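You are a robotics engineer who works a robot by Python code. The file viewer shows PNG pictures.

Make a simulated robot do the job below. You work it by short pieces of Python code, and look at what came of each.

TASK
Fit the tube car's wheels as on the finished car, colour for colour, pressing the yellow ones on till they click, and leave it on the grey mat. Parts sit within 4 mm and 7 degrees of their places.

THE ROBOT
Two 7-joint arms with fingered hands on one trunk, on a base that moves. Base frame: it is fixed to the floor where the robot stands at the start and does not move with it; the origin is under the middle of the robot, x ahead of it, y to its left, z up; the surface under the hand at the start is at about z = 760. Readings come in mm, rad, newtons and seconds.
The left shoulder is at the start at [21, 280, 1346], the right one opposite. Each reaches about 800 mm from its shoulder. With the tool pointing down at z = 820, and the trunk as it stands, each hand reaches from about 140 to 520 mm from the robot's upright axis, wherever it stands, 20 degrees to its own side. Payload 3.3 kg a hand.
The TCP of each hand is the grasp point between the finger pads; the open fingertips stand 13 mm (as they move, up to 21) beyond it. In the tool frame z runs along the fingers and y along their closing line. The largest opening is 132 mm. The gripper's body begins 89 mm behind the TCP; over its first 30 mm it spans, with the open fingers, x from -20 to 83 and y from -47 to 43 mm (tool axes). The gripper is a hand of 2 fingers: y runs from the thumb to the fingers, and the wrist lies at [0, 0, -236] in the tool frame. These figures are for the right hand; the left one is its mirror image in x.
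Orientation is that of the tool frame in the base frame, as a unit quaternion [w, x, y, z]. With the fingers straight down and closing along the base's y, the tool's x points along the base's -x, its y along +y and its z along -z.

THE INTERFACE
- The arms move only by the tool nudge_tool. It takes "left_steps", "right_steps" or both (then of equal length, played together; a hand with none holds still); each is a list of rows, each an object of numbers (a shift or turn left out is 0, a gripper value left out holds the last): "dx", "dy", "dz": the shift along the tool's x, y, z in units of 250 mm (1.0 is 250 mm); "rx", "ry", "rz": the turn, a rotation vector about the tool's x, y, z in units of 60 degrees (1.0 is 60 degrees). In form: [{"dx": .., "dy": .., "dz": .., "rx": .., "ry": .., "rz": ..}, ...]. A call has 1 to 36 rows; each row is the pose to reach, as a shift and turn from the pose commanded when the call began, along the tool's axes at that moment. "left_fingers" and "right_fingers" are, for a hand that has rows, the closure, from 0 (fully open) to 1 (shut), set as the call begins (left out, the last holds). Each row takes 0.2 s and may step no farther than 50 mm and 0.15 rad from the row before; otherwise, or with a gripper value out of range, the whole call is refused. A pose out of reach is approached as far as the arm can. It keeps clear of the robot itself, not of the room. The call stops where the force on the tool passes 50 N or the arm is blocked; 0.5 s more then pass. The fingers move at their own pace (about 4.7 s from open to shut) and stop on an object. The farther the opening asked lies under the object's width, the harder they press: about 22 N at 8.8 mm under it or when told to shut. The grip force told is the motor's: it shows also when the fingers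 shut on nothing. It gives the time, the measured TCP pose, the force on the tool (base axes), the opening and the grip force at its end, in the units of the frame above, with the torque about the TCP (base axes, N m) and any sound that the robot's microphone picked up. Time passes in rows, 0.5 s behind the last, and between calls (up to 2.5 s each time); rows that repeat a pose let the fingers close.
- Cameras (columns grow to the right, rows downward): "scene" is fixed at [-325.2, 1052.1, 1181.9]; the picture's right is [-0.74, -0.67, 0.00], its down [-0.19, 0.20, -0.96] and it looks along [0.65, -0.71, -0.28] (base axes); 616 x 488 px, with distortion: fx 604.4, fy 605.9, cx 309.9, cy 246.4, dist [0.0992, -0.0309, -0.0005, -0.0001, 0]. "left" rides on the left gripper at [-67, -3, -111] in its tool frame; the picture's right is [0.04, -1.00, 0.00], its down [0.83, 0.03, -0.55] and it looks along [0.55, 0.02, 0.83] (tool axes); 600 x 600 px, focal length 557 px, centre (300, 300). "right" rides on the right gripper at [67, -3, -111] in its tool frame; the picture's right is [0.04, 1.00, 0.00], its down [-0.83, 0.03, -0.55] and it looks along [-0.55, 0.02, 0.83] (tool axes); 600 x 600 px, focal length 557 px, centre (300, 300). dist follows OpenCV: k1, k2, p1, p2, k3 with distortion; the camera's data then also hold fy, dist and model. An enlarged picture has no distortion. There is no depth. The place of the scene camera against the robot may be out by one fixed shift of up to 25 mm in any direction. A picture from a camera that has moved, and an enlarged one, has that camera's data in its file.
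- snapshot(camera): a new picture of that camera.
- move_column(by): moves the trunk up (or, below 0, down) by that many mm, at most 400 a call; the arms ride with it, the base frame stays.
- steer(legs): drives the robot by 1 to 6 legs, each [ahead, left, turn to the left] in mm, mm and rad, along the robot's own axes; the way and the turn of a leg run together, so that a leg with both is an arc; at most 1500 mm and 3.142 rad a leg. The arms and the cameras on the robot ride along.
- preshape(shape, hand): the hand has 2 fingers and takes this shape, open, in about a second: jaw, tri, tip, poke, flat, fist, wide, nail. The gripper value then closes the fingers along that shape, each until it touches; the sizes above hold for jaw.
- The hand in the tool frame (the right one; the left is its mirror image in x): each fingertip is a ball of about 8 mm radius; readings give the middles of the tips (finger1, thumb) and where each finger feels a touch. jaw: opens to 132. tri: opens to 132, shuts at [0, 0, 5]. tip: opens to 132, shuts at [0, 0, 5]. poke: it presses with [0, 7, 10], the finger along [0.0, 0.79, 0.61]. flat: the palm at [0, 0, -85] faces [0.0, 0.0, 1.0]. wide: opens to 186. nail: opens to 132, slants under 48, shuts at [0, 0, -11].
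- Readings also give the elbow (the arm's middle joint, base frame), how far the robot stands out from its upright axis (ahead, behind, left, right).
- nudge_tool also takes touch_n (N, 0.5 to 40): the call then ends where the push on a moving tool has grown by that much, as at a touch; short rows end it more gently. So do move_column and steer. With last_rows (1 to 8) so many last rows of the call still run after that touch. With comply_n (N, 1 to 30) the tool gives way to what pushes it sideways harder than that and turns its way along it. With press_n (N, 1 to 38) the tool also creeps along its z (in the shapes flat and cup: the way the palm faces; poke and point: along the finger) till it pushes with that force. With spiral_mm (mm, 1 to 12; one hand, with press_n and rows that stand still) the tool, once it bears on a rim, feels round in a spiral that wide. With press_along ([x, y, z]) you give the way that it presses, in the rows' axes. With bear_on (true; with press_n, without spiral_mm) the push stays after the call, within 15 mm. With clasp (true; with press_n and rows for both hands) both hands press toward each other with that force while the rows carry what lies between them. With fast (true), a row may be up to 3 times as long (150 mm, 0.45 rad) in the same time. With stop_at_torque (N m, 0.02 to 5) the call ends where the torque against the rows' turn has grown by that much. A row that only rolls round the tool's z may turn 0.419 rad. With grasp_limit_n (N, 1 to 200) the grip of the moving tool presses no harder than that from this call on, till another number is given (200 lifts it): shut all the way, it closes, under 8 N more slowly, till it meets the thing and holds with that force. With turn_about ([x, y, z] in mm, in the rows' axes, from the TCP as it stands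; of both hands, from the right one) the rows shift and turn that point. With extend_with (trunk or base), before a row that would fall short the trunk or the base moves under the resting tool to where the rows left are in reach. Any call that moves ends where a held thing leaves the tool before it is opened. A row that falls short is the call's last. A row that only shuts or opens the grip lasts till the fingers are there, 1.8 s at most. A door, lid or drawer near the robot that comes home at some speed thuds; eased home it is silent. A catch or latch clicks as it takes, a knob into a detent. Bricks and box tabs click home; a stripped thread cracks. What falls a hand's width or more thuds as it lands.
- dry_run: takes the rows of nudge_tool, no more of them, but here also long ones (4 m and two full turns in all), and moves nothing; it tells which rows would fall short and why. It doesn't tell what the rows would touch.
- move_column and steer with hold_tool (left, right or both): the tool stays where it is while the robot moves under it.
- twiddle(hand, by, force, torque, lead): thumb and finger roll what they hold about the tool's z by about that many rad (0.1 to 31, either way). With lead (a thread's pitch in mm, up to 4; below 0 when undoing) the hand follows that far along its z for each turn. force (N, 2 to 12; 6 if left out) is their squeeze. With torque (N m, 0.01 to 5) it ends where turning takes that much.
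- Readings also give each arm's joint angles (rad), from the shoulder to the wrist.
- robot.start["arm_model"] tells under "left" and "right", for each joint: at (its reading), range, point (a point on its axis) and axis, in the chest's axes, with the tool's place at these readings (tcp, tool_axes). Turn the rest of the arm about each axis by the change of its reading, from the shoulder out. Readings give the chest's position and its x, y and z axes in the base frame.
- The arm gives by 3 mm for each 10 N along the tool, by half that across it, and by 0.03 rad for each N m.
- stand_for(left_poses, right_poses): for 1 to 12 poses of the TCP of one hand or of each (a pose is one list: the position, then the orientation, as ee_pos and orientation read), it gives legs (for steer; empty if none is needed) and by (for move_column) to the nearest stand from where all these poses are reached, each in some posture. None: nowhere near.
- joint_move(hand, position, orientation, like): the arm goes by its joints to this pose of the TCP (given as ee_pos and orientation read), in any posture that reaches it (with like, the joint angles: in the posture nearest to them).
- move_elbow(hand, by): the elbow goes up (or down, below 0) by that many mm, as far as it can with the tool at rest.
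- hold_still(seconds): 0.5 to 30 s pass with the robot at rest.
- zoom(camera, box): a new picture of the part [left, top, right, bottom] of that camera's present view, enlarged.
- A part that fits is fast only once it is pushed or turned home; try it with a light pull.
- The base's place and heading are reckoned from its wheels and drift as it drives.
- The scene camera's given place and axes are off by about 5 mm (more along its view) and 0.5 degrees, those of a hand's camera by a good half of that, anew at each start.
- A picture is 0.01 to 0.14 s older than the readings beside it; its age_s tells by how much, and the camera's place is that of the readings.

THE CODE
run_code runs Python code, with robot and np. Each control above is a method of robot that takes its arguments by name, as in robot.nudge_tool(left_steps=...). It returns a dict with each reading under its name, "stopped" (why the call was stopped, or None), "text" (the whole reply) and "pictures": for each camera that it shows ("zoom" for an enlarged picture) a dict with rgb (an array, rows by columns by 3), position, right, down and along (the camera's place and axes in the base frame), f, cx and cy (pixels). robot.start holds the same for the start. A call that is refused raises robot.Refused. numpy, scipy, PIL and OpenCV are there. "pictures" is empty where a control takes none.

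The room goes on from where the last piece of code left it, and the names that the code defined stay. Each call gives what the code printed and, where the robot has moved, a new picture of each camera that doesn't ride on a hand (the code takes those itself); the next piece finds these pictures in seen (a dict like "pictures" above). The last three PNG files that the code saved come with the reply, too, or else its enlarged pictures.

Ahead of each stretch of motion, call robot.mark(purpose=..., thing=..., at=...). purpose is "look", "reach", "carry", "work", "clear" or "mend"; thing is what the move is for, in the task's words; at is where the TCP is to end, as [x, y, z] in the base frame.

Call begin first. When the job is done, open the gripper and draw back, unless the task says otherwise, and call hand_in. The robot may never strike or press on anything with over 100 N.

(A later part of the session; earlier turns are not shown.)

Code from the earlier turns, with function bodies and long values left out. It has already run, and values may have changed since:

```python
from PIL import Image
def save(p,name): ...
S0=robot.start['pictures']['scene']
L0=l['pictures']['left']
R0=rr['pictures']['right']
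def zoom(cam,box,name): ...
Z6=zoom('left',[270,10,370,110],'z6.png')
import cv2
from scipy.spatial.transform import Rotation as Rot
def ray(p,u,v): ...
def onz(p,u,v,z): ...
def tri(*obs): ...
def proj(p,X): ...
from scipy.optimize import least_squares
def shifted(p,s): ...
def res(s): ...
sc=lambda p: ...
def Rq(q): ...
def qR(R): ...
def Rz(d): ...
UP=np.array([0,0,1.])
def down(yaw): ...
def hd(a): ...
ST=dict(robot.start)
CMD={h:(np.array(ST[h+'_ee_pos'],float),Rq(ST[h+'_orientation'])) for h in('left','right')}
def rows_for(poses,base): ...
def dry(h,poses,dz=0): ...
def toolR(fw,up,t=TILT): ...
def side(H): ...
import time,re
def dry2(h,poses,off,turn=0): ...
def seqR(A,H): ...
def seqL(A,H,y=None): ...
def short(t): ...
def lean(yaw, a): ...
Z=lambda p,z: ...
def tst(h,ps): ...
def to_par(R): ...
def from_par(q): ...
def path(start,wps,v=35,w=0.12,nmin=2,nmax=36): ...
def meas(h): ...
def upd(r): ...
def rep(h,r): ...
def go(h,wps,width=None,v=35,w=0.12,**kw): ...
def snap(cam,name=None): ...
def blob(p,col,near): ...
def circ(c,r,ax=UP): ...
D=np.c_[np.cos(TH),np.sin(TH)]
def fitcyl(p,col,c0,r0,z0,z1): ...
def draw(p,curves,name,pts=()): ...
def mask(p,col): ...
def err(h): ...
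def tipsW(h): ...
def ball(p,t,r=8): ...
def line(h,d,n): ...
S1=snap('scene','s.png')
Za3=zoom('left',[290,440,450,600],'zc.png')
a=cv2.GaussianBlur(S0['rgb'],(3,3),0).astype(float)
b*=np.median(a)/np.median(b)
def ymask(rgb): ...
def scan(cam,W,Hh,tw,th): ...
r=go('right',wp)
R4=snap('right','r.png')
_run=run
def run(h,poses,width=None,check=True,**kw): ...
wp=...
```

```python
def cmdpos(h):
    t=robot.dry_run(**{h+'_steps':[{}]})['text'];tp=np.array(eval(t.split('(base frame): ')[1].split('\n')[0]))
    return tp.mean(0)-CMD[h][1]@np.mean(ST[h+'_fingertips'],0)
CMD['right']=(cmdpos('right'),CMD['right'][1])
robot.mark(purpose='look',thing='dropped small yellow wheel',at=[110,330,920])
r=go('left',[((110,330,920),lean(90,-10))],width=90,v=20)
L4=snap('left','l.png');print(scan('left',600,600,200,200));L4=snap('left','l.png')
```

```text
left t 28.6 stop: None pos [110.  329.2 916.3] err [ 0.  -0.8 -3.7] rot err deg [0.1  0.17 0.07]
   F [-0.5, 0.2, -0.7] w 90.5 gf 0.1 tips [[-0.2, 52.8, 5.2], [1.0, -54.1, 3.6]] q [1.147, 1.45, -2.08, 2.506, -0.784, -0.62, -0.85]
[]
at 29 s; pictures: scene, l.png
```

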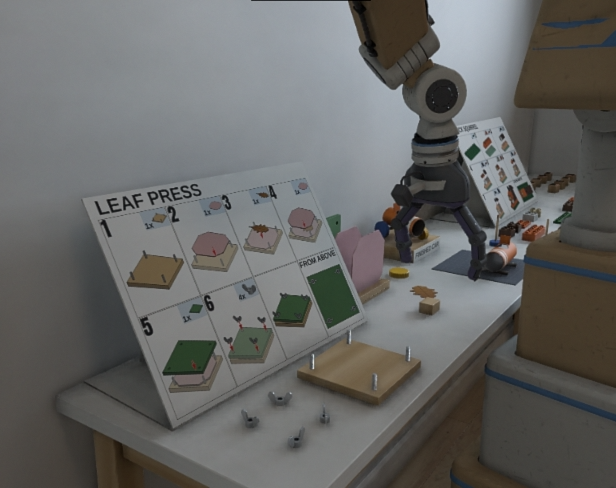

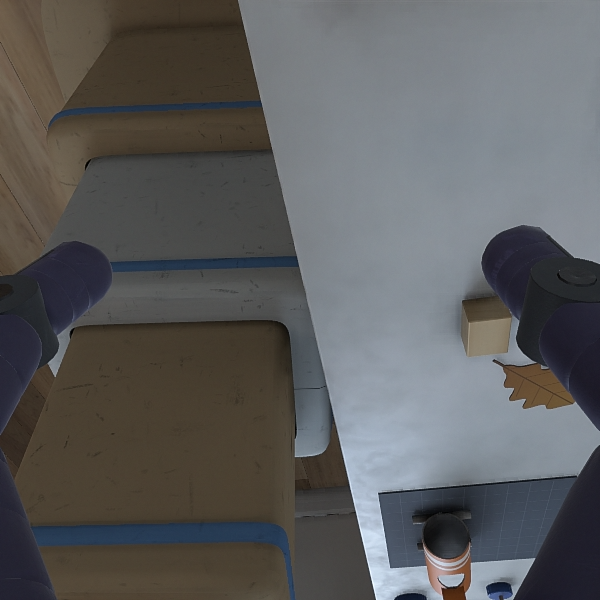

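```python
robot.mark(purpose='look',thing='dropped small yellow wheel',at=[270,70,960])
r=go('left',[((270,70,960),down(175))],width=120,v=30)
L5=snap('left','l.png');print(scan('left',600,600,200,200));L5=snap('left','l.png')
```

```text
Traceback (most recent call last):
  File "code27", line 2, in <module>
    r=go('left',[((270,70,960),down(175))],width=120,v=30)
  File "code14", line 15, in go
    def go(h,wps,width=None,v=35,w=0.12,**kw): return run(h,path(CMD[h],wps,v,w),width,**kw)
                                                      ~~~^^^^^^^^^^^^^^^^^^^^^^^^^^^^^^^^^^^
  File "code25", line 8, in run
    if 'fall short' in t: raise RuntimeError(t)
                          ^^^^^^^^^^^^^^^^^^^^^
RuntimeError: left hand would fall short: row 2, 3, 4, 5, 6 (row 2: joint 3, 4 at its end (1 is at the shoulder); short by 19.0 mm and 0.087 rad; another posture of the arm reaches the
at 29 s; pictures: scene
```

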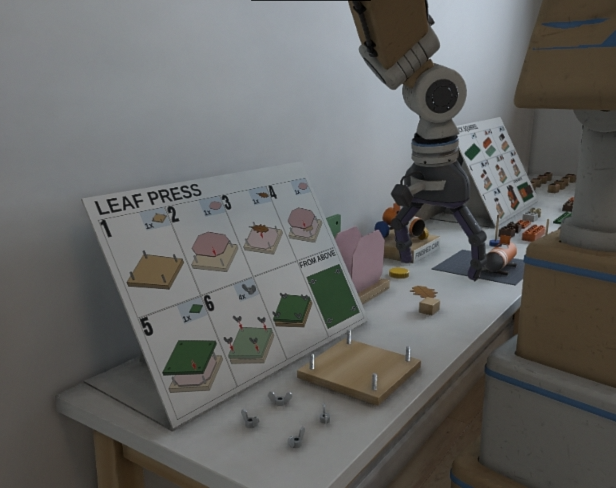

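```python
r=go('left',[((200,260,895),lean(115,-6)),((270,70,950),down(175))],width=120,v=30)
print(scan('left',600,600,200,200));L5=snap('left','l.png')
```

```text
left t 32.1 stop: None pos [269.7  68.1 947.5] err [-0.3 -1.9 -2.5] rot err deg [ 0.34 -0.01 -0.04]
   F [-0.2, -0.4, 0.4] w 119.6 gf 0.0 tips [[-0.2, 67.7, 5.9], [-0.6, -68.9, 4.8]] q [1.545, -0.014, -1.943, 1.873, -1.227, -0.138, 1.78]
[(249, 284, 26378)]
at 32 s; pictures: scene, l.png
```

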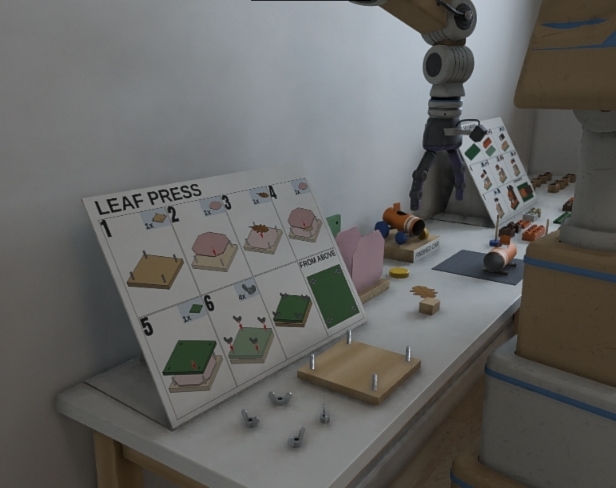

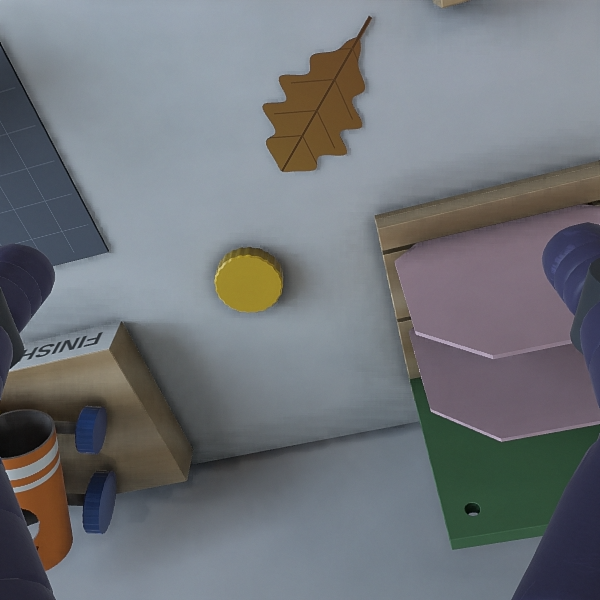

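```python
Zt=zoom('scene',[470,235,530,285],'z.png')
im=np.clip((Zt['rgb']/255.)**0.5*255,0,255).astype(np.uint8);Image.fromarray(im).save('z.png')
Zleaf=zoom('left',[220,0,420,200],'zl.png');Zbig=zoom('left',[200,230,300,330],'zb.png')
for wp in ([((200,-520,1000),lean(90,15))],[((200,-550,980),lean(110,15))],[((150,-600,980),lean(120,15))],[((100,-650,980),lean(120,10))]):
    print(wp[0][0],tst('right',path(CMD['right'],wp)))
```

```text
(200, -520, 1000) right hand would fall short: row 2, 3, 4, 5, 6, 7, 8, 9, 10, 11, 12, 13, 14, 15, 16 (row 2: joint 3, 5 at its end (1 is at the shoulder); short by 6.0 mm and 0.087 rad; a
(200, -550, 980) right hand would fall short: row 2, 3, 4, 5, 6, 7, 8, 9, 10, 11, 12, 13, 14, 15, 16, 17, 18, 19 (row 2: joint 3, 5 at its end (1 is at the shoulder); short by 5.0 mm and 
(150, -600, 980) right hand would fall short: row 2, 3, 4, 5, 6, 7, 8, 9, 10, 11, 12, 13, 14, 15, 16, 17, 18, 19, 20 (row 2: joint 3, 5 at its end (1 is at the shoulder); short by 9.0 mm 
(100, -650, 980) right hand would fall short: row 1, 2, 3, 4, 5, 6, 7, 8, 9, 10, 11, 12, 13, 14, 15, 16, 17, 18, 19, 20 (row 1: joint 3, 5 at its end (1 is at the shoulder); short by 4.0
at 32 s; pictures: scene, z.png, zl.png, zb.png
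```

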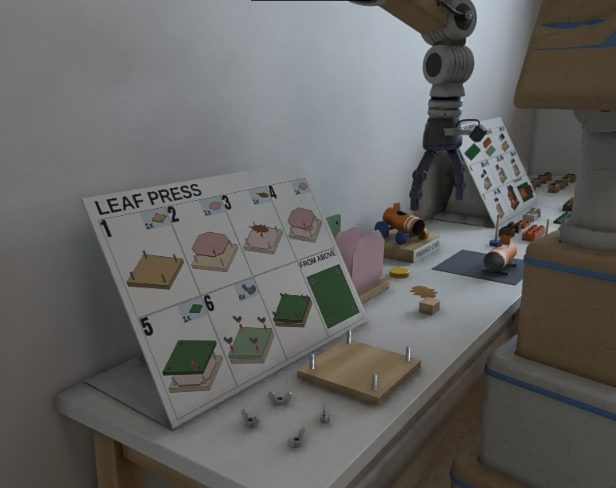

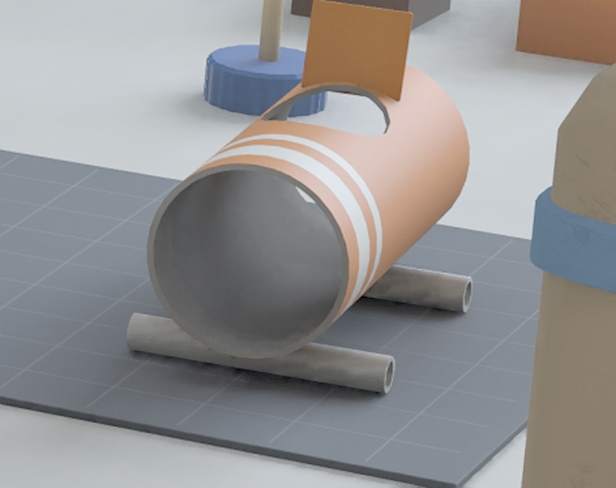

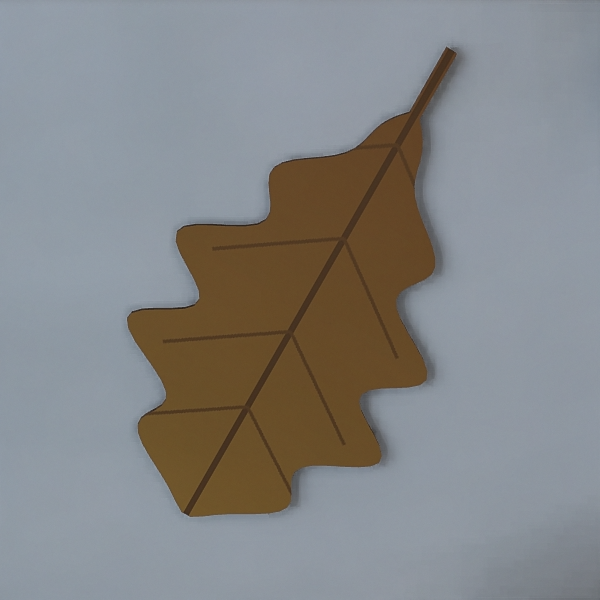

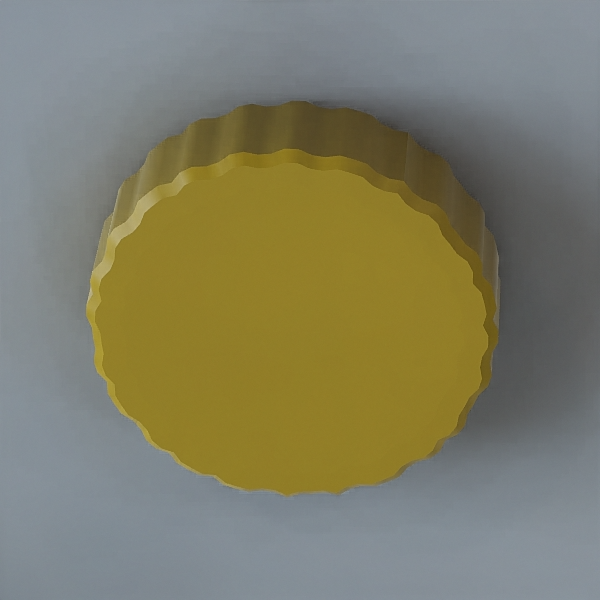

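```python
AM=robot.start['arm_model']
def fk(h,q,chest=None):
    m=AM[h];R=np.eye(3);t=np.zeros(3);pts=[]
    for i in range(7):
        a=np.array(m['axis'][i]);c=np.array(m['point'][i]);pts.append(R@c+t)
        Ri=Rot.from_rotvec(a/np.linalg.norm(a)*(q[i]-m['at'][i])).as_matrix();t=R@(c-Ri@c)+t;R=R@Ri
    cp,C=(np.array(ST['chest position']),np.array(ST['chest axes']).T) if chest is None else chest
    return cp+C@(R@np.array(m['tcp'])+t),C@R@np.array(m['tool_axes']).T,[cp+C@x for x in pts]
for h in AM: print(fk(h,ST[h+'_joint angles'])[0],meas(h)[0])
def ori(head,tilt,yaw): return Rot.from_rotvec(np.cross([0,0,-1.],hd(head))*np.radians(tilt)).as_matrix()@down(yaw)
for wp in ([((190,-440,960),ori(-90,8,15)),((150,-600,940),ori(-80,20,100))],[((200,-440,960),ori(-60,10,15)),((100,-650,930),ori(-80,20,100))],[((200,-440,950),ori(-60,10,15)),((50,-650,930),ori(-80,18,95))]):
    print(wp[-1][0],tst('right',path(CMD['right'],wp)))
```

```text
[264.737  69.703 949.864] [269.7  68.1 947.5]
[ 164.27  -439.681 1006.65 ] [ 167.6 -440.8 1004.1]
(150, -600, 940) every row is in reach
(100, -650, 930) every row is in reach
(50, -650, 930) every row is in reach
at 32 s; pictures: scene
```

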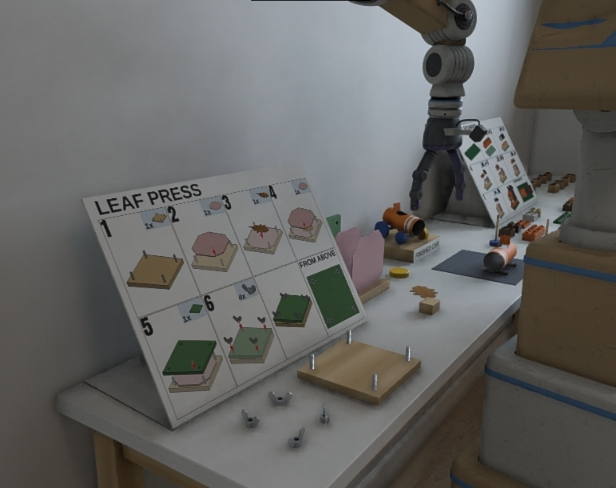

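```python
robot.mark(purpose='look',thing='dropped small yellow wheel',at=[80,-600,930])
r=go('right',[((195,-445,955),ori(-60,8,-15)),((80,-600,930),ori(-90,17,-95))],v=25)
print(scan('right',600,600,150,150));R5=snap('right','r.png')
```

```text
right t 36.0 stop: None pos [  80.3 -600.7  928.4] err [ 0.3 -0.7 -1.6] rot err deg [ 0.23  0.06 -0.17]
   F [-0.4, -0.7, -0.8] w 132.1 gf 0.2 tips [[-0.3, 74.2, 5.3], [0.2, -74.0, 4.7]] q [1.48, 2.018, -2.142, 2.115, -0.97, -0.581, 1.656]
[(553, 127, 1973)]
at 36 s; pictures: scene, r.png
```

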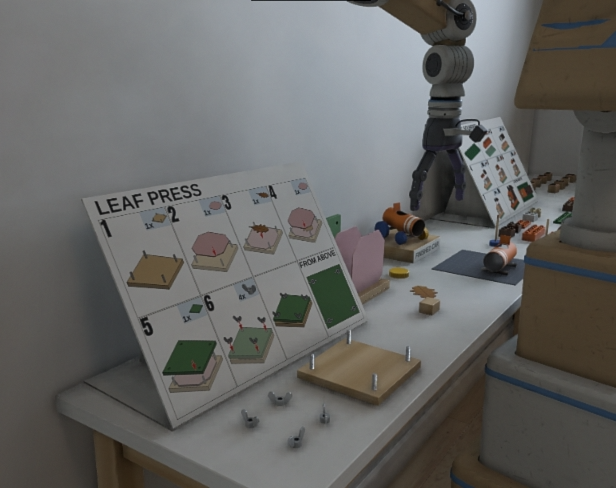

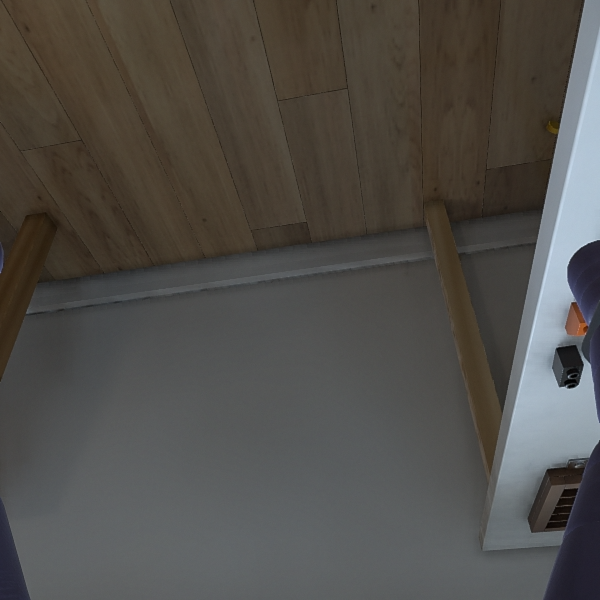

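```python
Zf=zoom('right',[500,80,600,180],'zf.png')
for nm,uv in dict(wheel=(555,127),leg1a=(423,204),leg1b=(444,201),leg2a=(27,215),leg2b=(47,213),leg2c=(57,227),wall1=(40,283),wall2=(425,226),wall3=(542,209)).items(): print(nm,onz(R5,*uv,0))
for uv in [(592,0),(483,550),(562,545)]: print(onz(R5,*uv,760))
print('back edge',onz(R0,117,290,760),onz(R0,395,265,760),onz(L5,192,463,760),onz(L5,420,423,760))
print('legs behind',onz(L0,248,400,0),onz(L0,290,533,0), onz(L0,60,548,0))
print('left leg', [onz(sc(S0),95,440,z) for z in (700,730)], onz(sc(S0),57,398,760))
Zt=zoom('scene',[40,360,200,488],'z.png')
Image.fromarray(np.clip((Zt['rgb']/255.)**0.6*255,0,255).astype(np.uint8)).save('z.png')
Zt2=zoom('scene',[340,360,500,488],'z2.png')
Image.fromarray(np.clip((Zt2['rgb']/255.)**0.6*255,0,255).astype(np.uint8)).save('z2.png')
```

```text
wheel [  600.528 -1196.554     0.   ]
leg1a [  349.943 -1392.26      0.   ]
leg1b [  398.545 -1385.74     -0.   ]
leg2a [ -596.705 -1373.775     0.   ]
leg2b [ -546.712 -1370.241     0.   ]
leg2c [ -540.188 -1416.006    -0.   ]
wall1 [ -664.914 -1616.893     0.   ]
wall2 [  363.773 -1463.853     0.   ]
wall3 [  638.789 -1424.015     0.   ]
[ 211.304 -614.572  760.   ]
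[  337.708 -1456.444   760.   ]
[  457.252 -1440.136   760.   ]
back edge [ 604.079 -461.819  760.   ] [ 565.449 -195.154  760.   ] [543.735 -52.045 760.   ] [523.292 128.751 760.   ]
legs behind [-761.886  259.073    0.   ] [-1468.79    161.864     0.   ] [-1530.254  1080.362     0.   ]
left leg [array([387.88 , 715.428, 700.   ]), array([343.759, 736.832, 730.   ])] [424.185 742.709 760.   ]
at 36 s; pictures: zf.png, z.png, z2.png
```

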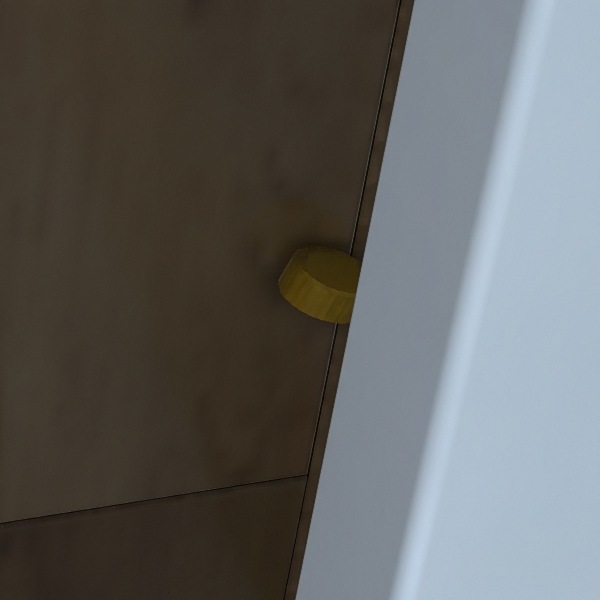

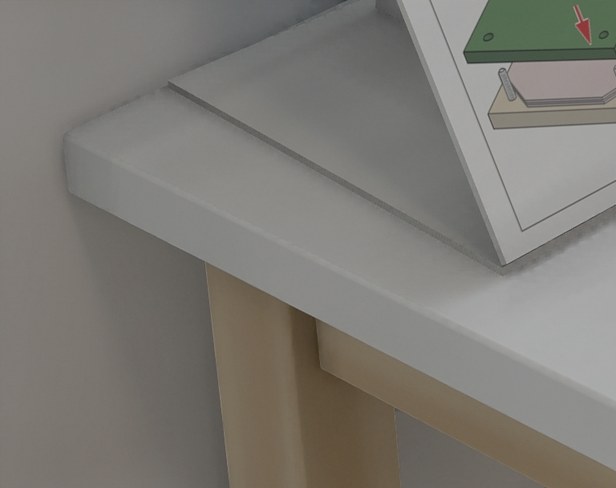

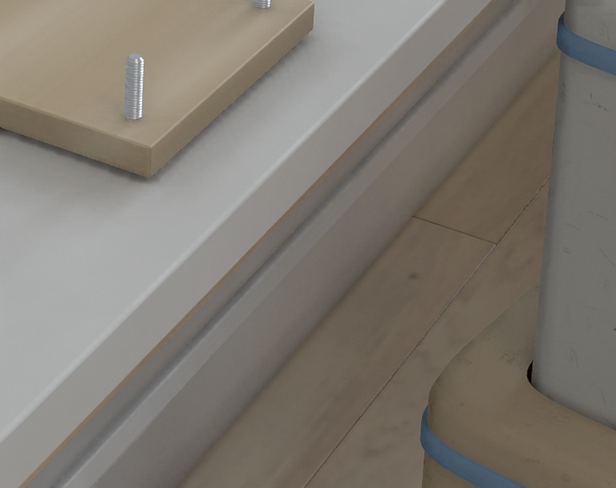

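```python
blk=[tri((sc(Za2_),*a),(L4,*b)) for Za2_,a,b in []]
Zbk=zoom('scene',[380,255,480,335],'z.png')
print('block top',tri((sc(Zbk),307,279),(Za3,190,446)),tri((sc(Zbk),307,279),(L4,488,336)))
for uv in [(120,400),(255,393),(260,491),(130,498)]: print(onz(Za3,*uv,776))
st0=onz(L0,156,243,778);tp0=onz(L0,233.5,217,778);print('old',st0,tp0,np.linalg.norm(tp0-st0),np.degrees(np.arctan2(*(tp0-st0)[[1,0]])))
st1=onz(Zleaf,451,48,761.5);tp1=onz(Zleaf,187,514,761.5);print('new',st1,tp1,np.linalg.norm(tp1-st1),np.degrees(np.arctan2(*(tp1-st1)[[1,0]])))
ax=(tp1-st1)/np.linalg.norm(tp1-st1);ay=np.cross(UP,ax)
for uv in [(270,170),(268,222),(178,233),(198,302),(129,316),(165,400),(139,422),(290,503),(296,467),(381,459),(362,397),(426,379),(398,298),(434,268)]:
    d=onz(Zleaf,*uv,761.5)-st1;print(uv,round(d@ax,1),round(d@ay,1))
Image.fromarray(L0['rgb'][180:280,140:260]).resize((720,600),Image.BICUBIC).save('old.png')
print('big yellow',fitcyl(Zbig,'y',(376,26),21,760,770),fitcyl(Z6,'y',(376,26),21,760,770))
```

```text
block top (array([221.367, 156.81 , 779.647]), [0.62, 0.62]) (array([220.462, 158.699, 780.833]), [0.53, 0.53])
[207.965 166.234 776.   ]
[232.732 169.455 776.   ]
[237.023 137.5   776.   ]
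[212.092 134.076 776.   ]
old [206.506 204.578 778.   ] [232.868 119.989 778.   ] 88.6020698207345 -72.6903329253887
new [242.388 107.703 761.5  ] [313.353  54.709 761.5  ] 88.56877426089554 -36.7507492842272
(270, 170) 29.8 -16.1
(268, 222) 37.0 -12.4
(178, 233) 45.9 -24.7
(198, 302) 54.2 -16.4
(129, 316) 62.1 -25.7
(165, 400) 71.9 -13.4
(139, 422) 77.7 -15.6
(290, 503) 77.5 15.6
(296, 467) 71.1 13.1
(381, 459) 62.2 25.8
(362, 397) 54.3 16.9
(426, 379) 46.1 25.1
(398, 298) 36.8 13.3
(434, 268) 29.6 16.0
big yellow (array([378.793,  24.574,  21.019]), np.float64(1.4072002813464128)) (array([375.972,  26.307,  21.04 ]), np.float64(0.5697507936856484))
at 36 s; pictures: z.png, old.png
```

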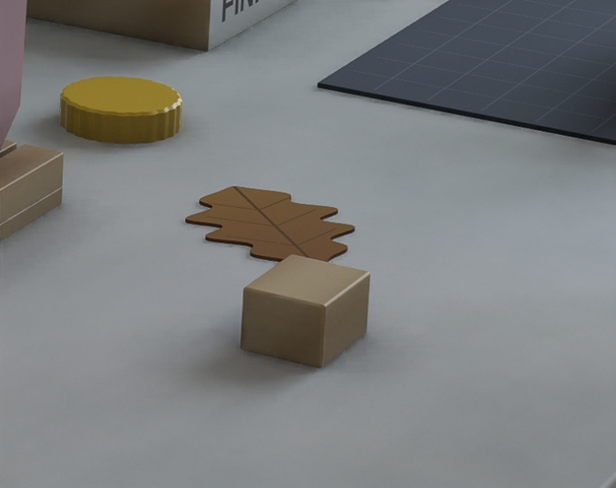

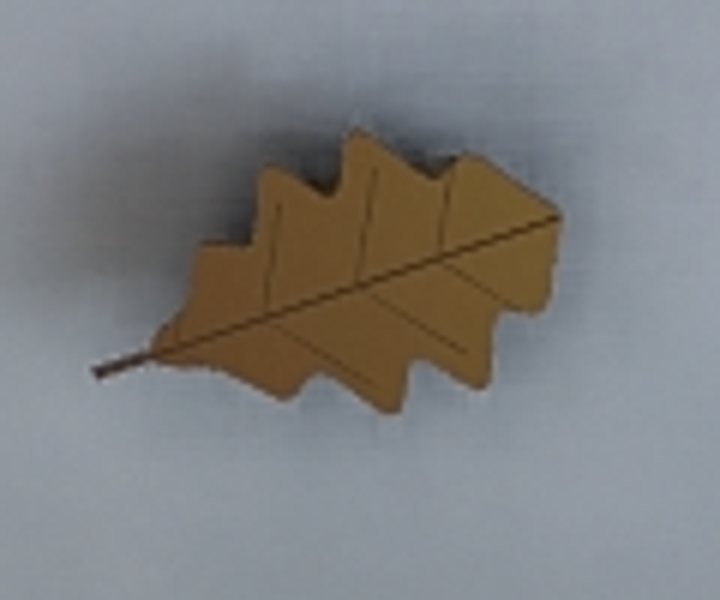

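```python
robot.mark(purpose='mend',thing='leaf knocked off its block',at=[284,77,800])
r=robot.preshape(shape='nail',hand='left');upd(r);print(ST['left_fingertips'],ST['left_grip_width'])
r=go('left',[(np.array((284.3,77,800))-err('left'),down(143.3))],width=60,v=13)
L6=snap('left','l.png');Zs=zoom('scene',[370,220,490,320],'z.png')
Zf2=zoom('right',[500,80,600,180],'zf.png')
```

```text
[[-0.5, 74.2, 4.5], [0.6, -75.1, 3.5]] 131.3
left t 40.7 stop: None pos [285.6  77.  801.5] err [ 0.   0.3 -1.7] rot err deg [ 0.25  0.04 -0.02]
   F [0.2, 0.9, 0.1] w 59.8 gf 0.0 tips [[0.3, 37.4, -3.0], [0.2, -38.1, -2.5]] q [1.222, -0.066, -2.196, 1.375, -0.923, -0.237, 0.836]
at 41 s; pictures: scene, l.png, z.png, zf.png
```

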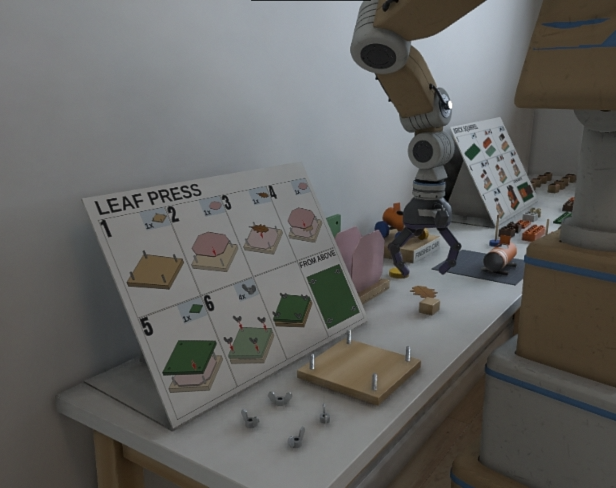

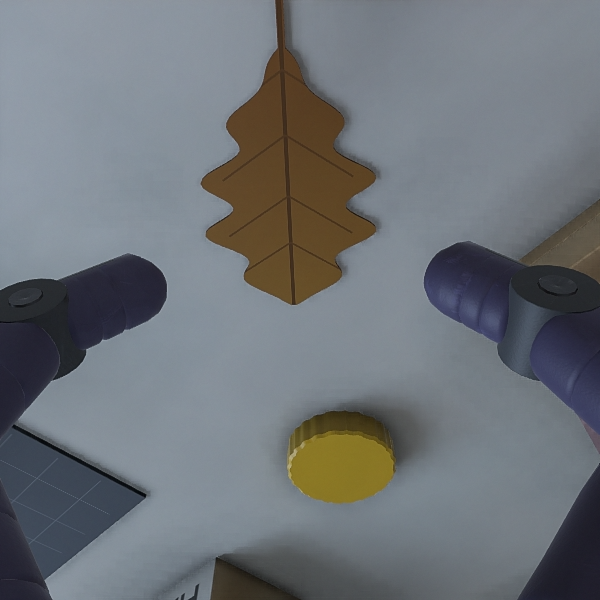

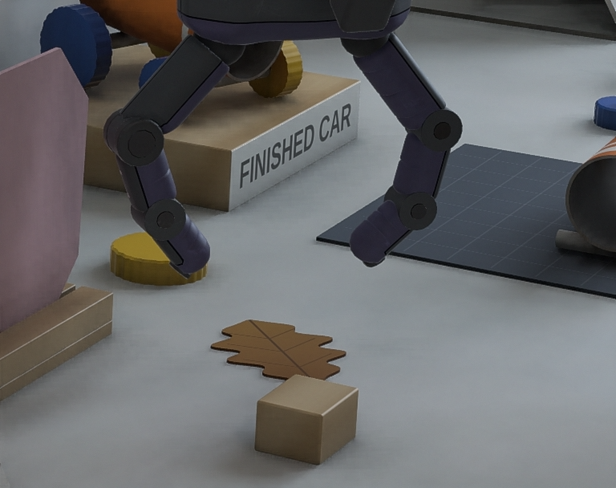

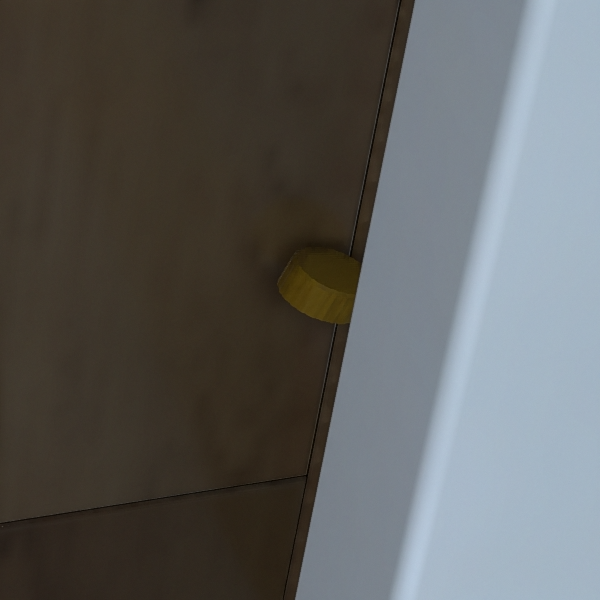

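```python
p,R=meas('left')
def fixL(pic):   # left camera reads about 2 mm too far along the tool's y
    return shifted(pic,2.0*np.array(pic['right']))
c=(onz(fixL(L6),233,207,761)+onz(fixL(L6),346,202,761))/2;print(c)
r=go('left',[(Z(c,772)-err('left'),CMD['left'][1])],width=47,v=8)
L6=zoom('left',[120,100,480,460],'l.png');Zs=zoom('scene',[380,245,470,315],'z.png')
```

```text
[284.379  76.536 761.   ]
left t 42.3 stop: None pos [285.7  76.2 771.6] err [ 1.321 -0.036 -2.1  ] rot err deg [ 0.29  0.15 -0.02]
   F [0.6, 0.2, -0.5] w 48.6 gf 0.0 tips [[-0.3, 31.8, -11.2], [-0.6, -31.9, -11.1]] q [1.117, -0.077, -2.175, 1.23, -0.902, -0.255, 0.721]
at 42 s; pictures: scene, l.png, z.png
```

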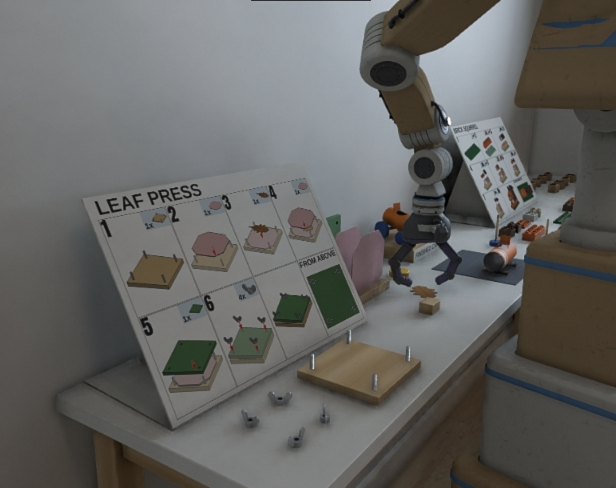

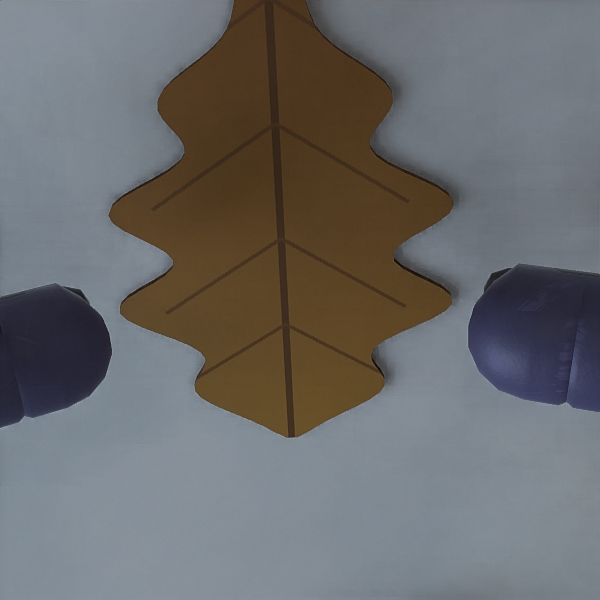

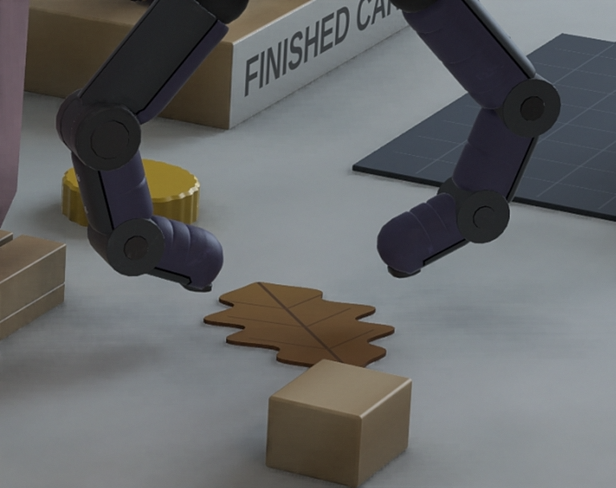

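```python
r=run('left',line('left',(-0.8,0,-9),3)+line('left',(-0.8,0,-9),1)*4,press_n=3)
L6=zoom('left',[120,100,480,460],'l.png');Zs=zoom('scene',[380,245,470,315],'z.png')
```

```text
left t 43.8 stop: None pos [284.   76.9 758.6] err [0. 0. 0.] rot err deg [ 0.14  0.07 -0.02]
   F [0.2, -0.4, -0.2] w 48.6 gf 0.1 tips [[-0.3, 31.8, -11.2], [-0.6, -31.9, -11.1]] q [1.079, -0.093, -2.194, 1.161, -0.869, -0.244, 0.682]
at 44 s; pictures: scene, l.png, z.png
```

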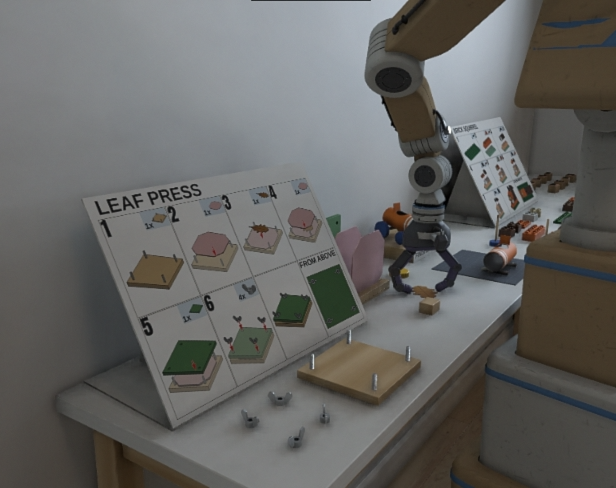

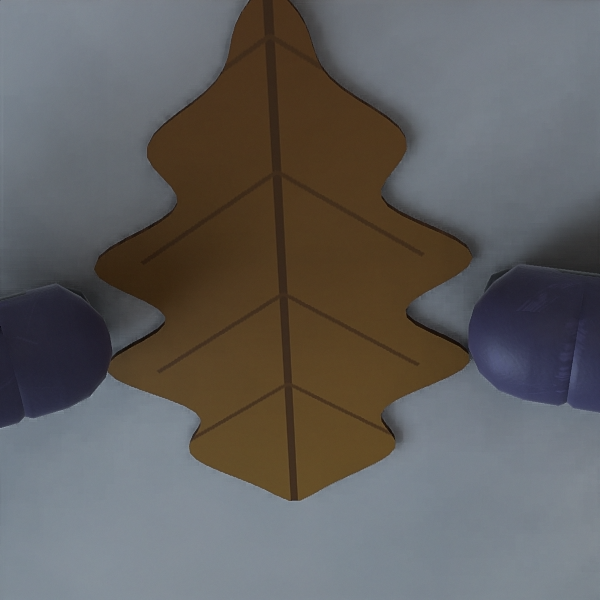

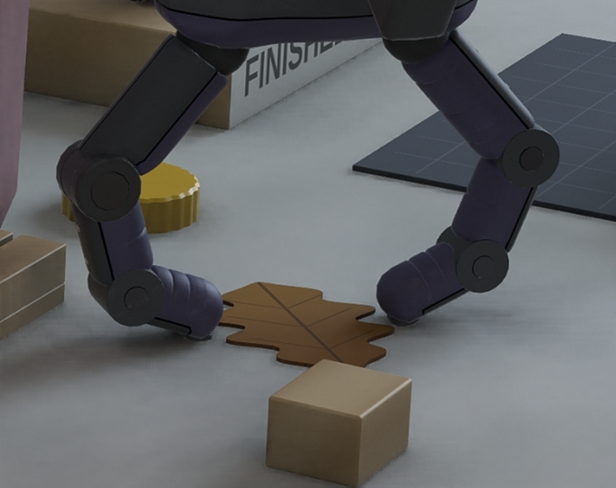

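```python
r=run('left',[CMD['left']]*4,press_n=3,check=False)
r=run('left',[CMD['left']]*3,width=0,press_n=3,grasp_limit_n=4,check=False)
L6=zoom('left',[120,100,480,460],'l.png');Zs=zoom('scene',[380,245,470,315],'z.png')
```

```text
left t 44.8 stop: None pos [283.9  76.6 758.4] err [0. 0. 0.] rot err deg [ 0.14  0.07 -0.02]
   F [-0.4, 1.0, 3.5] w 48.3 gf 0.2 tips [[0.5, 31.0, -11.4], [-0.6, -31.9, -11.1]] q [1.077, -0.094, -2.194, 1.157, -0.867, -0.243, 0.681]
   left_touch: [[1.5, 26.5, -3.6], [1.5, -27.8, -3.2]]
left t 46.2 stop: None pos [283.7  76.5 758.1] err [0. 0. 0.] rot err deg [ 0.14  0.07 -0.02]
   F [-0.4, -0.1, 3.0] w 36.9 gf 3.7 tips [[0.1, 25.8, -11.3], [0.7, -26.8, -11.2]] q [1.077, -0.094, -2.194, 1.159, -0.867, -0.246, 0.682]
   left_touch: [[-0.4, 21.8, -2.7], [0.0, -22.8, -3.9]]
at 46 s; pictures: scene, l.png, z.png
```

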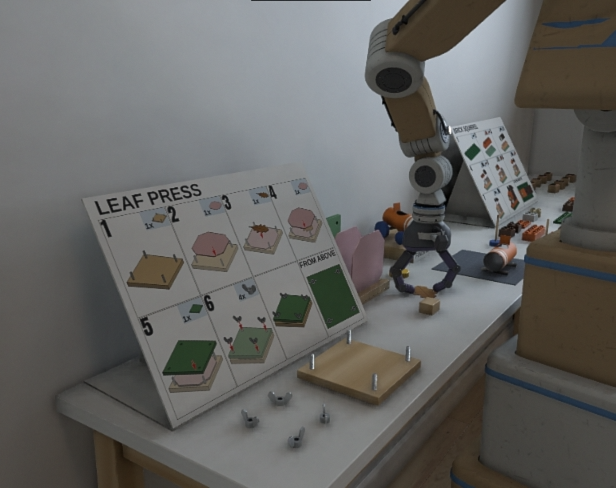

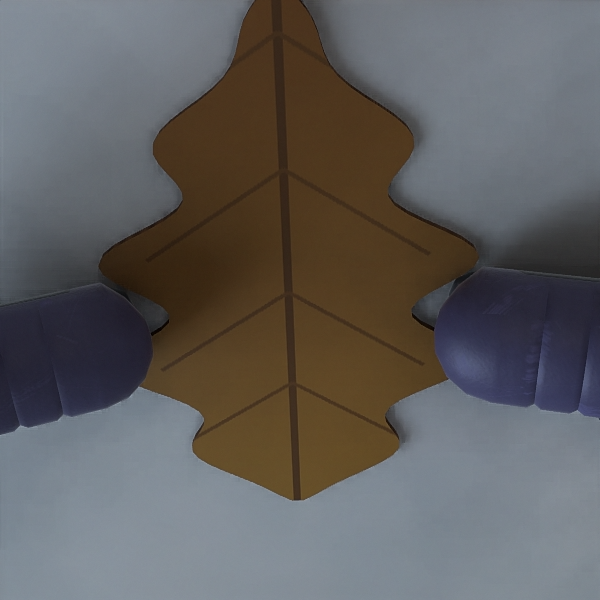

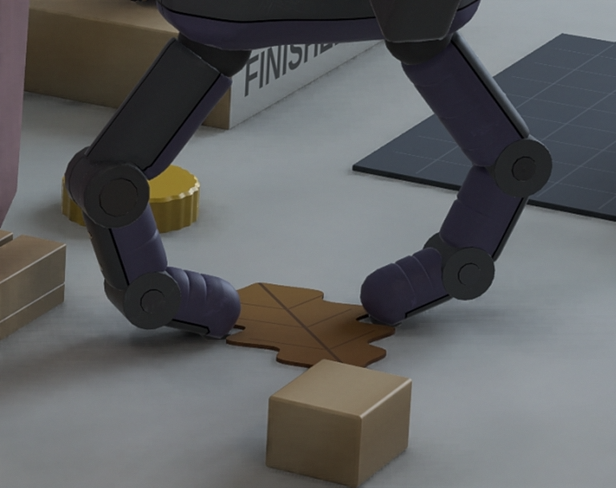

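```python
robot.mark(purpose='mend',thing='leaf, back onto its block',at=[222,154,779])
p,R=CMD['left']
r=run('left',[(p+[0,0,d],R) for d in (3,9,17,25,32)])
L6=zoom('left',[120,100,480,460],'l.png');Zs=zoom('scene',[380,245,470,315],'z.png')
```

```text
left t 47.6 stop: None pos [283.8  77.6 787.2] err [ 0.1  1.1 -2.9] rot err deg [ 0.14  0.07 -0.02]
   F [0.2, -0.6, 0.1] w 36.1 gf 3.9 tips [[0.1, 25.8, -11.3], [0.7, -26.8, -11.2]] q [1.15, -0.052, -2.14, 1.307, -0.946, -0.278, 0.756]
   left_touch: [[0.4, 22.1, -3.1], [-0.1, -21.5, -2.6]]
at 48 s; pictures: scene, l.png, z.png
```

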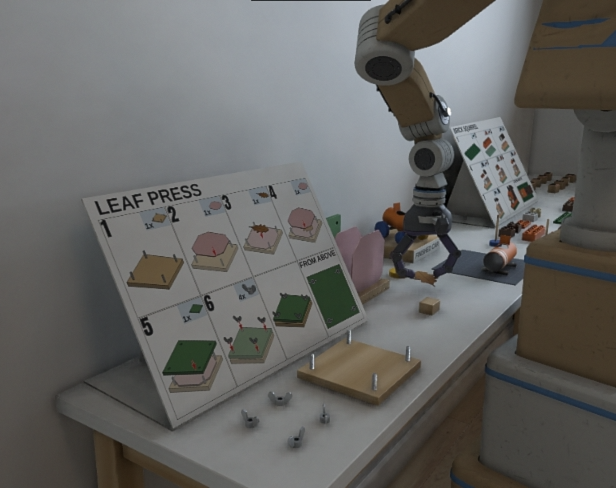

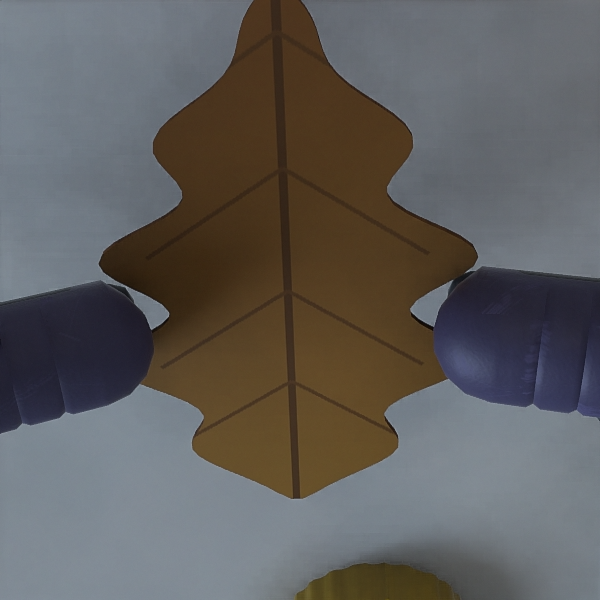

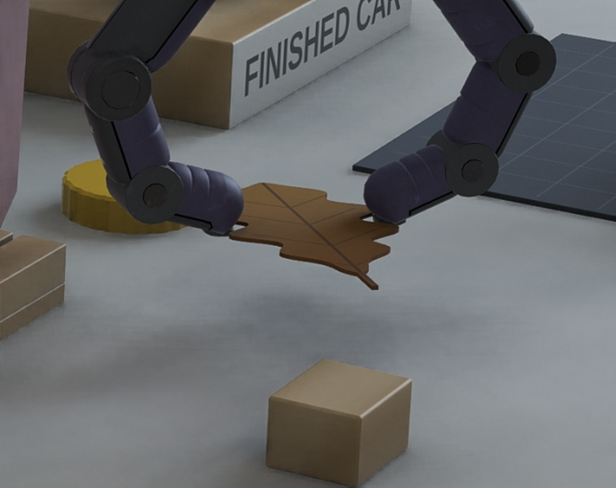

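```python
e=err('left')
r=go('left',[(np.array((255,113,792))-e,down(125)),(np.array((222.3,154,783))-e,down(107.3))],v=16,w=0.1)
r=run('left',line('left',(0,0,-5.5),7),touch_n=1.0)
Zs=zoom('scene',[380,255,480,335],'z.png')
```

```text
left t 49.9 stop: None pos [221.1 153.5 784.7] err [-1.1  0.6 -1.2] rot err deg [ 0.18 -0.14 -0.15]
   F [0.3, -0.4, -0.1] w 36.1 gf 4.4 tips [[0.1, 25.8, -11.3], [0.7, -26.8, -11.2]] q [1.119, 0.206, -2.192, 1.698, -0.904, -0.531, 0.183]
   left_touch: [[0.1, 22.7, -2.8], [-0.4, -22.3, -2.6]]
left t 51.8 stop: None pos [222.5 154.3 779.1] err [ 0.3  1.4 -1.3] rot err deg [ 0.18 -0.14 -0.05]
   F [0.0, 0.3, -0.3] w 36.8 gf 3.9 tips [[0.1, 25.8, -11.3], [0.7, -26.8, -11.2]] q [1.107, 0.202, -2.197, 1.674, -0.887, -0.529, 0.166]
   left_touch: [[0.5, 20.3, -3.8], [0.9, -22.6, -3.1]]
at 52 s; pictures: scene, z.png
```

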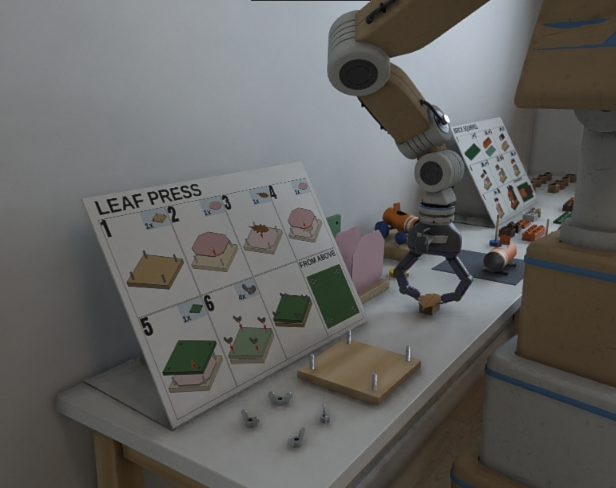

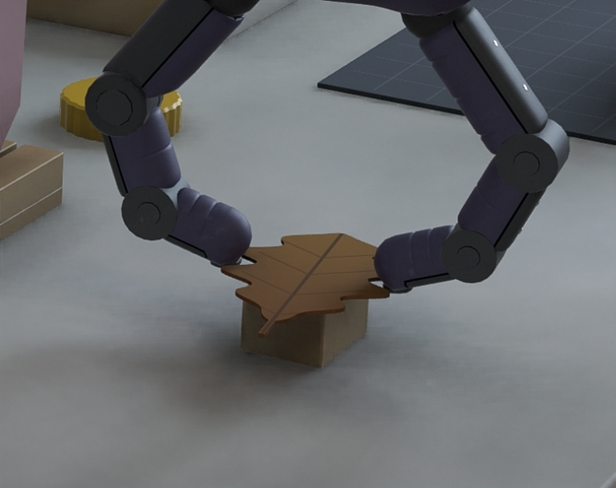

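```python
r=run('left',line('left',(0,0,-2.4),3),touch_n=1.0)
robot.mark(purpose='clear',thing='leaf',at=[222,154,830])
p,R=CMD['left']
r=run('left',[(p,R)]*4+[(p+[0,0,d],R) for d in (5,18,35,50)],width=66)
Zs=zoom('scene',[360,180,560,330],'z.png')
```

```text
left t 53.2 stop: stopped in row 3 (left hand): the force on the tool changed by as much as was asked; the commanded pose now lies on the row's line, as far along as the tool got pos [223.3 153.3 777.4] err [0. 0. 0.] rot err deg [ 0.18 -0.14 -0.05]
   F [0.3, 0.3, 1.6] w 36.9 gf 4.4 tips [[0.1, 25.8, -11.3], [0.7, -26.8, -11.2]] q [1.103, 0.201, -2.197, 1.663, -0.881, -0.527, 0.159]
   left_touch: [[0.2, 20.7, -4.4], [0.5, -22.3, -3.0]]
left t 56.8 stop: None pos [221.7 153.4 826.8] err [-1.6  0.1 -0.6] rot err deg [ 0.18 -0.14 -0.05]
   F [0.4, 0.0, -0.6] w 66.1 gf 0.1 tips [[0.5, 41.3, 1.4], [-0.4, -41.3, 0.4]] q [1.204, 0.229, -2.133, 1.859, -1.038, -0.525, 0.325]
at 57 s; pictures: scene, z.png
```

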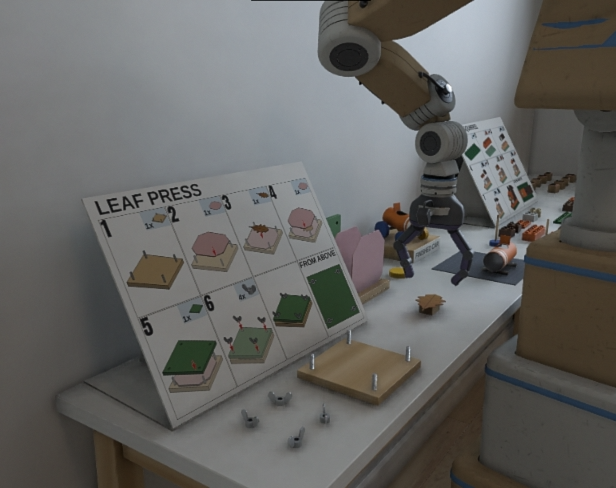

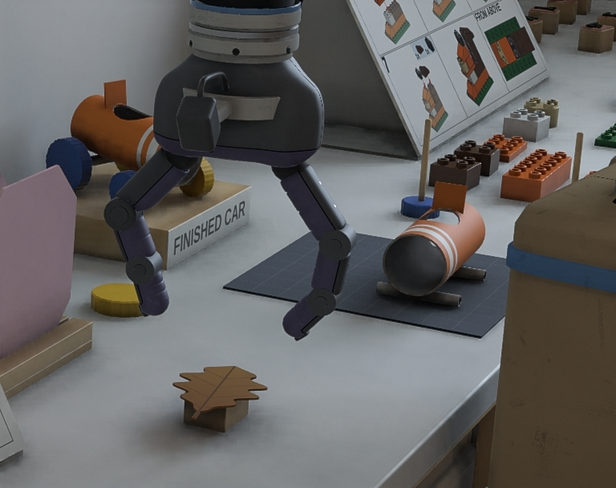

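```python
ang=np.radians(8.45);N=np.array([np.cos(ang),np.sin(ang),0]);T=np.cross(UP,N)
nt=lambda p:np.array([np.dot(p,N),np.dot(p,T),p[2]])
for P in [onz(R5,592,0,760),onz(R5,483,550,760),onz(R4,0,191,760),onz(R4,600,130,760),onz(L4,239,0,760),onz(L4,371,600,760)]: print(nt(P))
# wheel pose from its outline
pts=np.array([(279,282),(283,270),(296,248),(310,246),(330,249),(345,254),(360,262),(283,296),(297,311),(315,319),(335,323),(350,322)],float)
def rs(x):
    a=hd(x[2]);c=np.array([x[0],x[1],15]);q=proj(Zf,np.r_[circ(c+5.5*a,15,a),circ(c-5.5*a,15,a)])
    return [(D@p-(q@D.T).max(0)).max() for p in pts]
f=least_squares(rs,[593,-1187,90]);print(f.x,f.fun.round(1),nt(np.r_[f.x[:2],15]))
W0=np.r_[f.x[:2],15];a=hd(f.x[2])
im=np.clip((Zf['rgb']/255.)**0.5*300,0,255).astype(np.uint8)
im=draw(dict(Zf,rgb=im),[circ(W0+5.5*a,15,a)],None);Image.fromarray(im[210:360,250:400]).resize((750,750),Image.BICUBIC).save('w.png')
sh=fk('right',ST['right_joint angles'])[2][1];print('shoulder',sh)
def aim(z,y):
    z=np.array(z,float);z/=np.linalg.norm(z);y=np.array(y,float);y=y-z*(y@z);y/=np.linalg.norm(y);return np.c_[np.cross(y,z),y,z]
u=np.array([-80,-363,-705.]);u/=np.linalg.norm(u)
for d in (770,785,792,798,804):
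    print(d,robot.dry_run(right_steps=rows_for([(sh+d*u,aim(u,[1,0,0]))],CMD['right']))['text'].split('\n')[0])
for q in ([0,0,0,0.04,0,0,0],[-0.3,0.08,0,1.9,0,0.4,0],[-0.3,0.08,0,1.9,0,-0.4,0],[0,0.47,0,0.04,0,0,0]):
    p,R,pts=fk('right',q);print(q,p,'x',R[:,0],'z',R[:,2],'elbow',pts[3])
```

```text
[ 118.701 -638.951  760.   ]
[  120.023 -1490.258   760.   ]
[ 123.151 -661.275  760.   ]
[ 125.605 -271.878  760.   ]
[136.455 331.165 760.   ]
[ 122.74 -379.53  760.  ]
[  592.159 -1187.283    76.642] [-2.   0.3  1.4 -0.9 -1.2 -0.7 -0.1 -1.1  1.1  0.1 -1.1 -1.5] [  411.264 -1261.41     15.   ]
shoulder [  17.907 -281.603 1345.328]
770 every row is in reach
785 every row is in reach
792 every row is in reach
798 every row is in reach
804 right hand would fall short: row 1 (row 1: the arm is stretched; short by 8.0 mm and 0.0 rad; the last pose is in reach with the trunk moved by -100.0 mm; with extend_with the robot looks for a place from which the rows are in reach)
[0, 0, 0, 0.04, 0, 0, 0] [  37.319 -281.179  548.252] x [-0.  1.  0.] z [ 0.039  0.    -0.999] elbow [  45.839 -281.51  1054.126]
[-0.3, 0.08, 0, 1.9, 0, 0.4, 0] [ 443.11  -287.212 1136.566] x [-0.024  0.997 -0.076] z [0.909 0.053 0.413] elbow [ -41.188 -304.781 1059.759]
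[-0.3, 0.08, 0, 1.9, 0, -0.4, 0] [ 448.465 -301.073  953.116] x [-0.024  0.997 -0.076] z [ 0.932 -0.005 -0.363] elbow [ -41.188 -304.781 1059.759]
[0, 0.47, 0, 0.04, 0, 0, 0] [  37.398 -642.197  634.487] x [-0.     0.892 -0.453] z [ 0.039 -0.452 -0.891] elbow [  45.868 -413.389 1085.657]
at 57 s; pictures: scene, w.png
```

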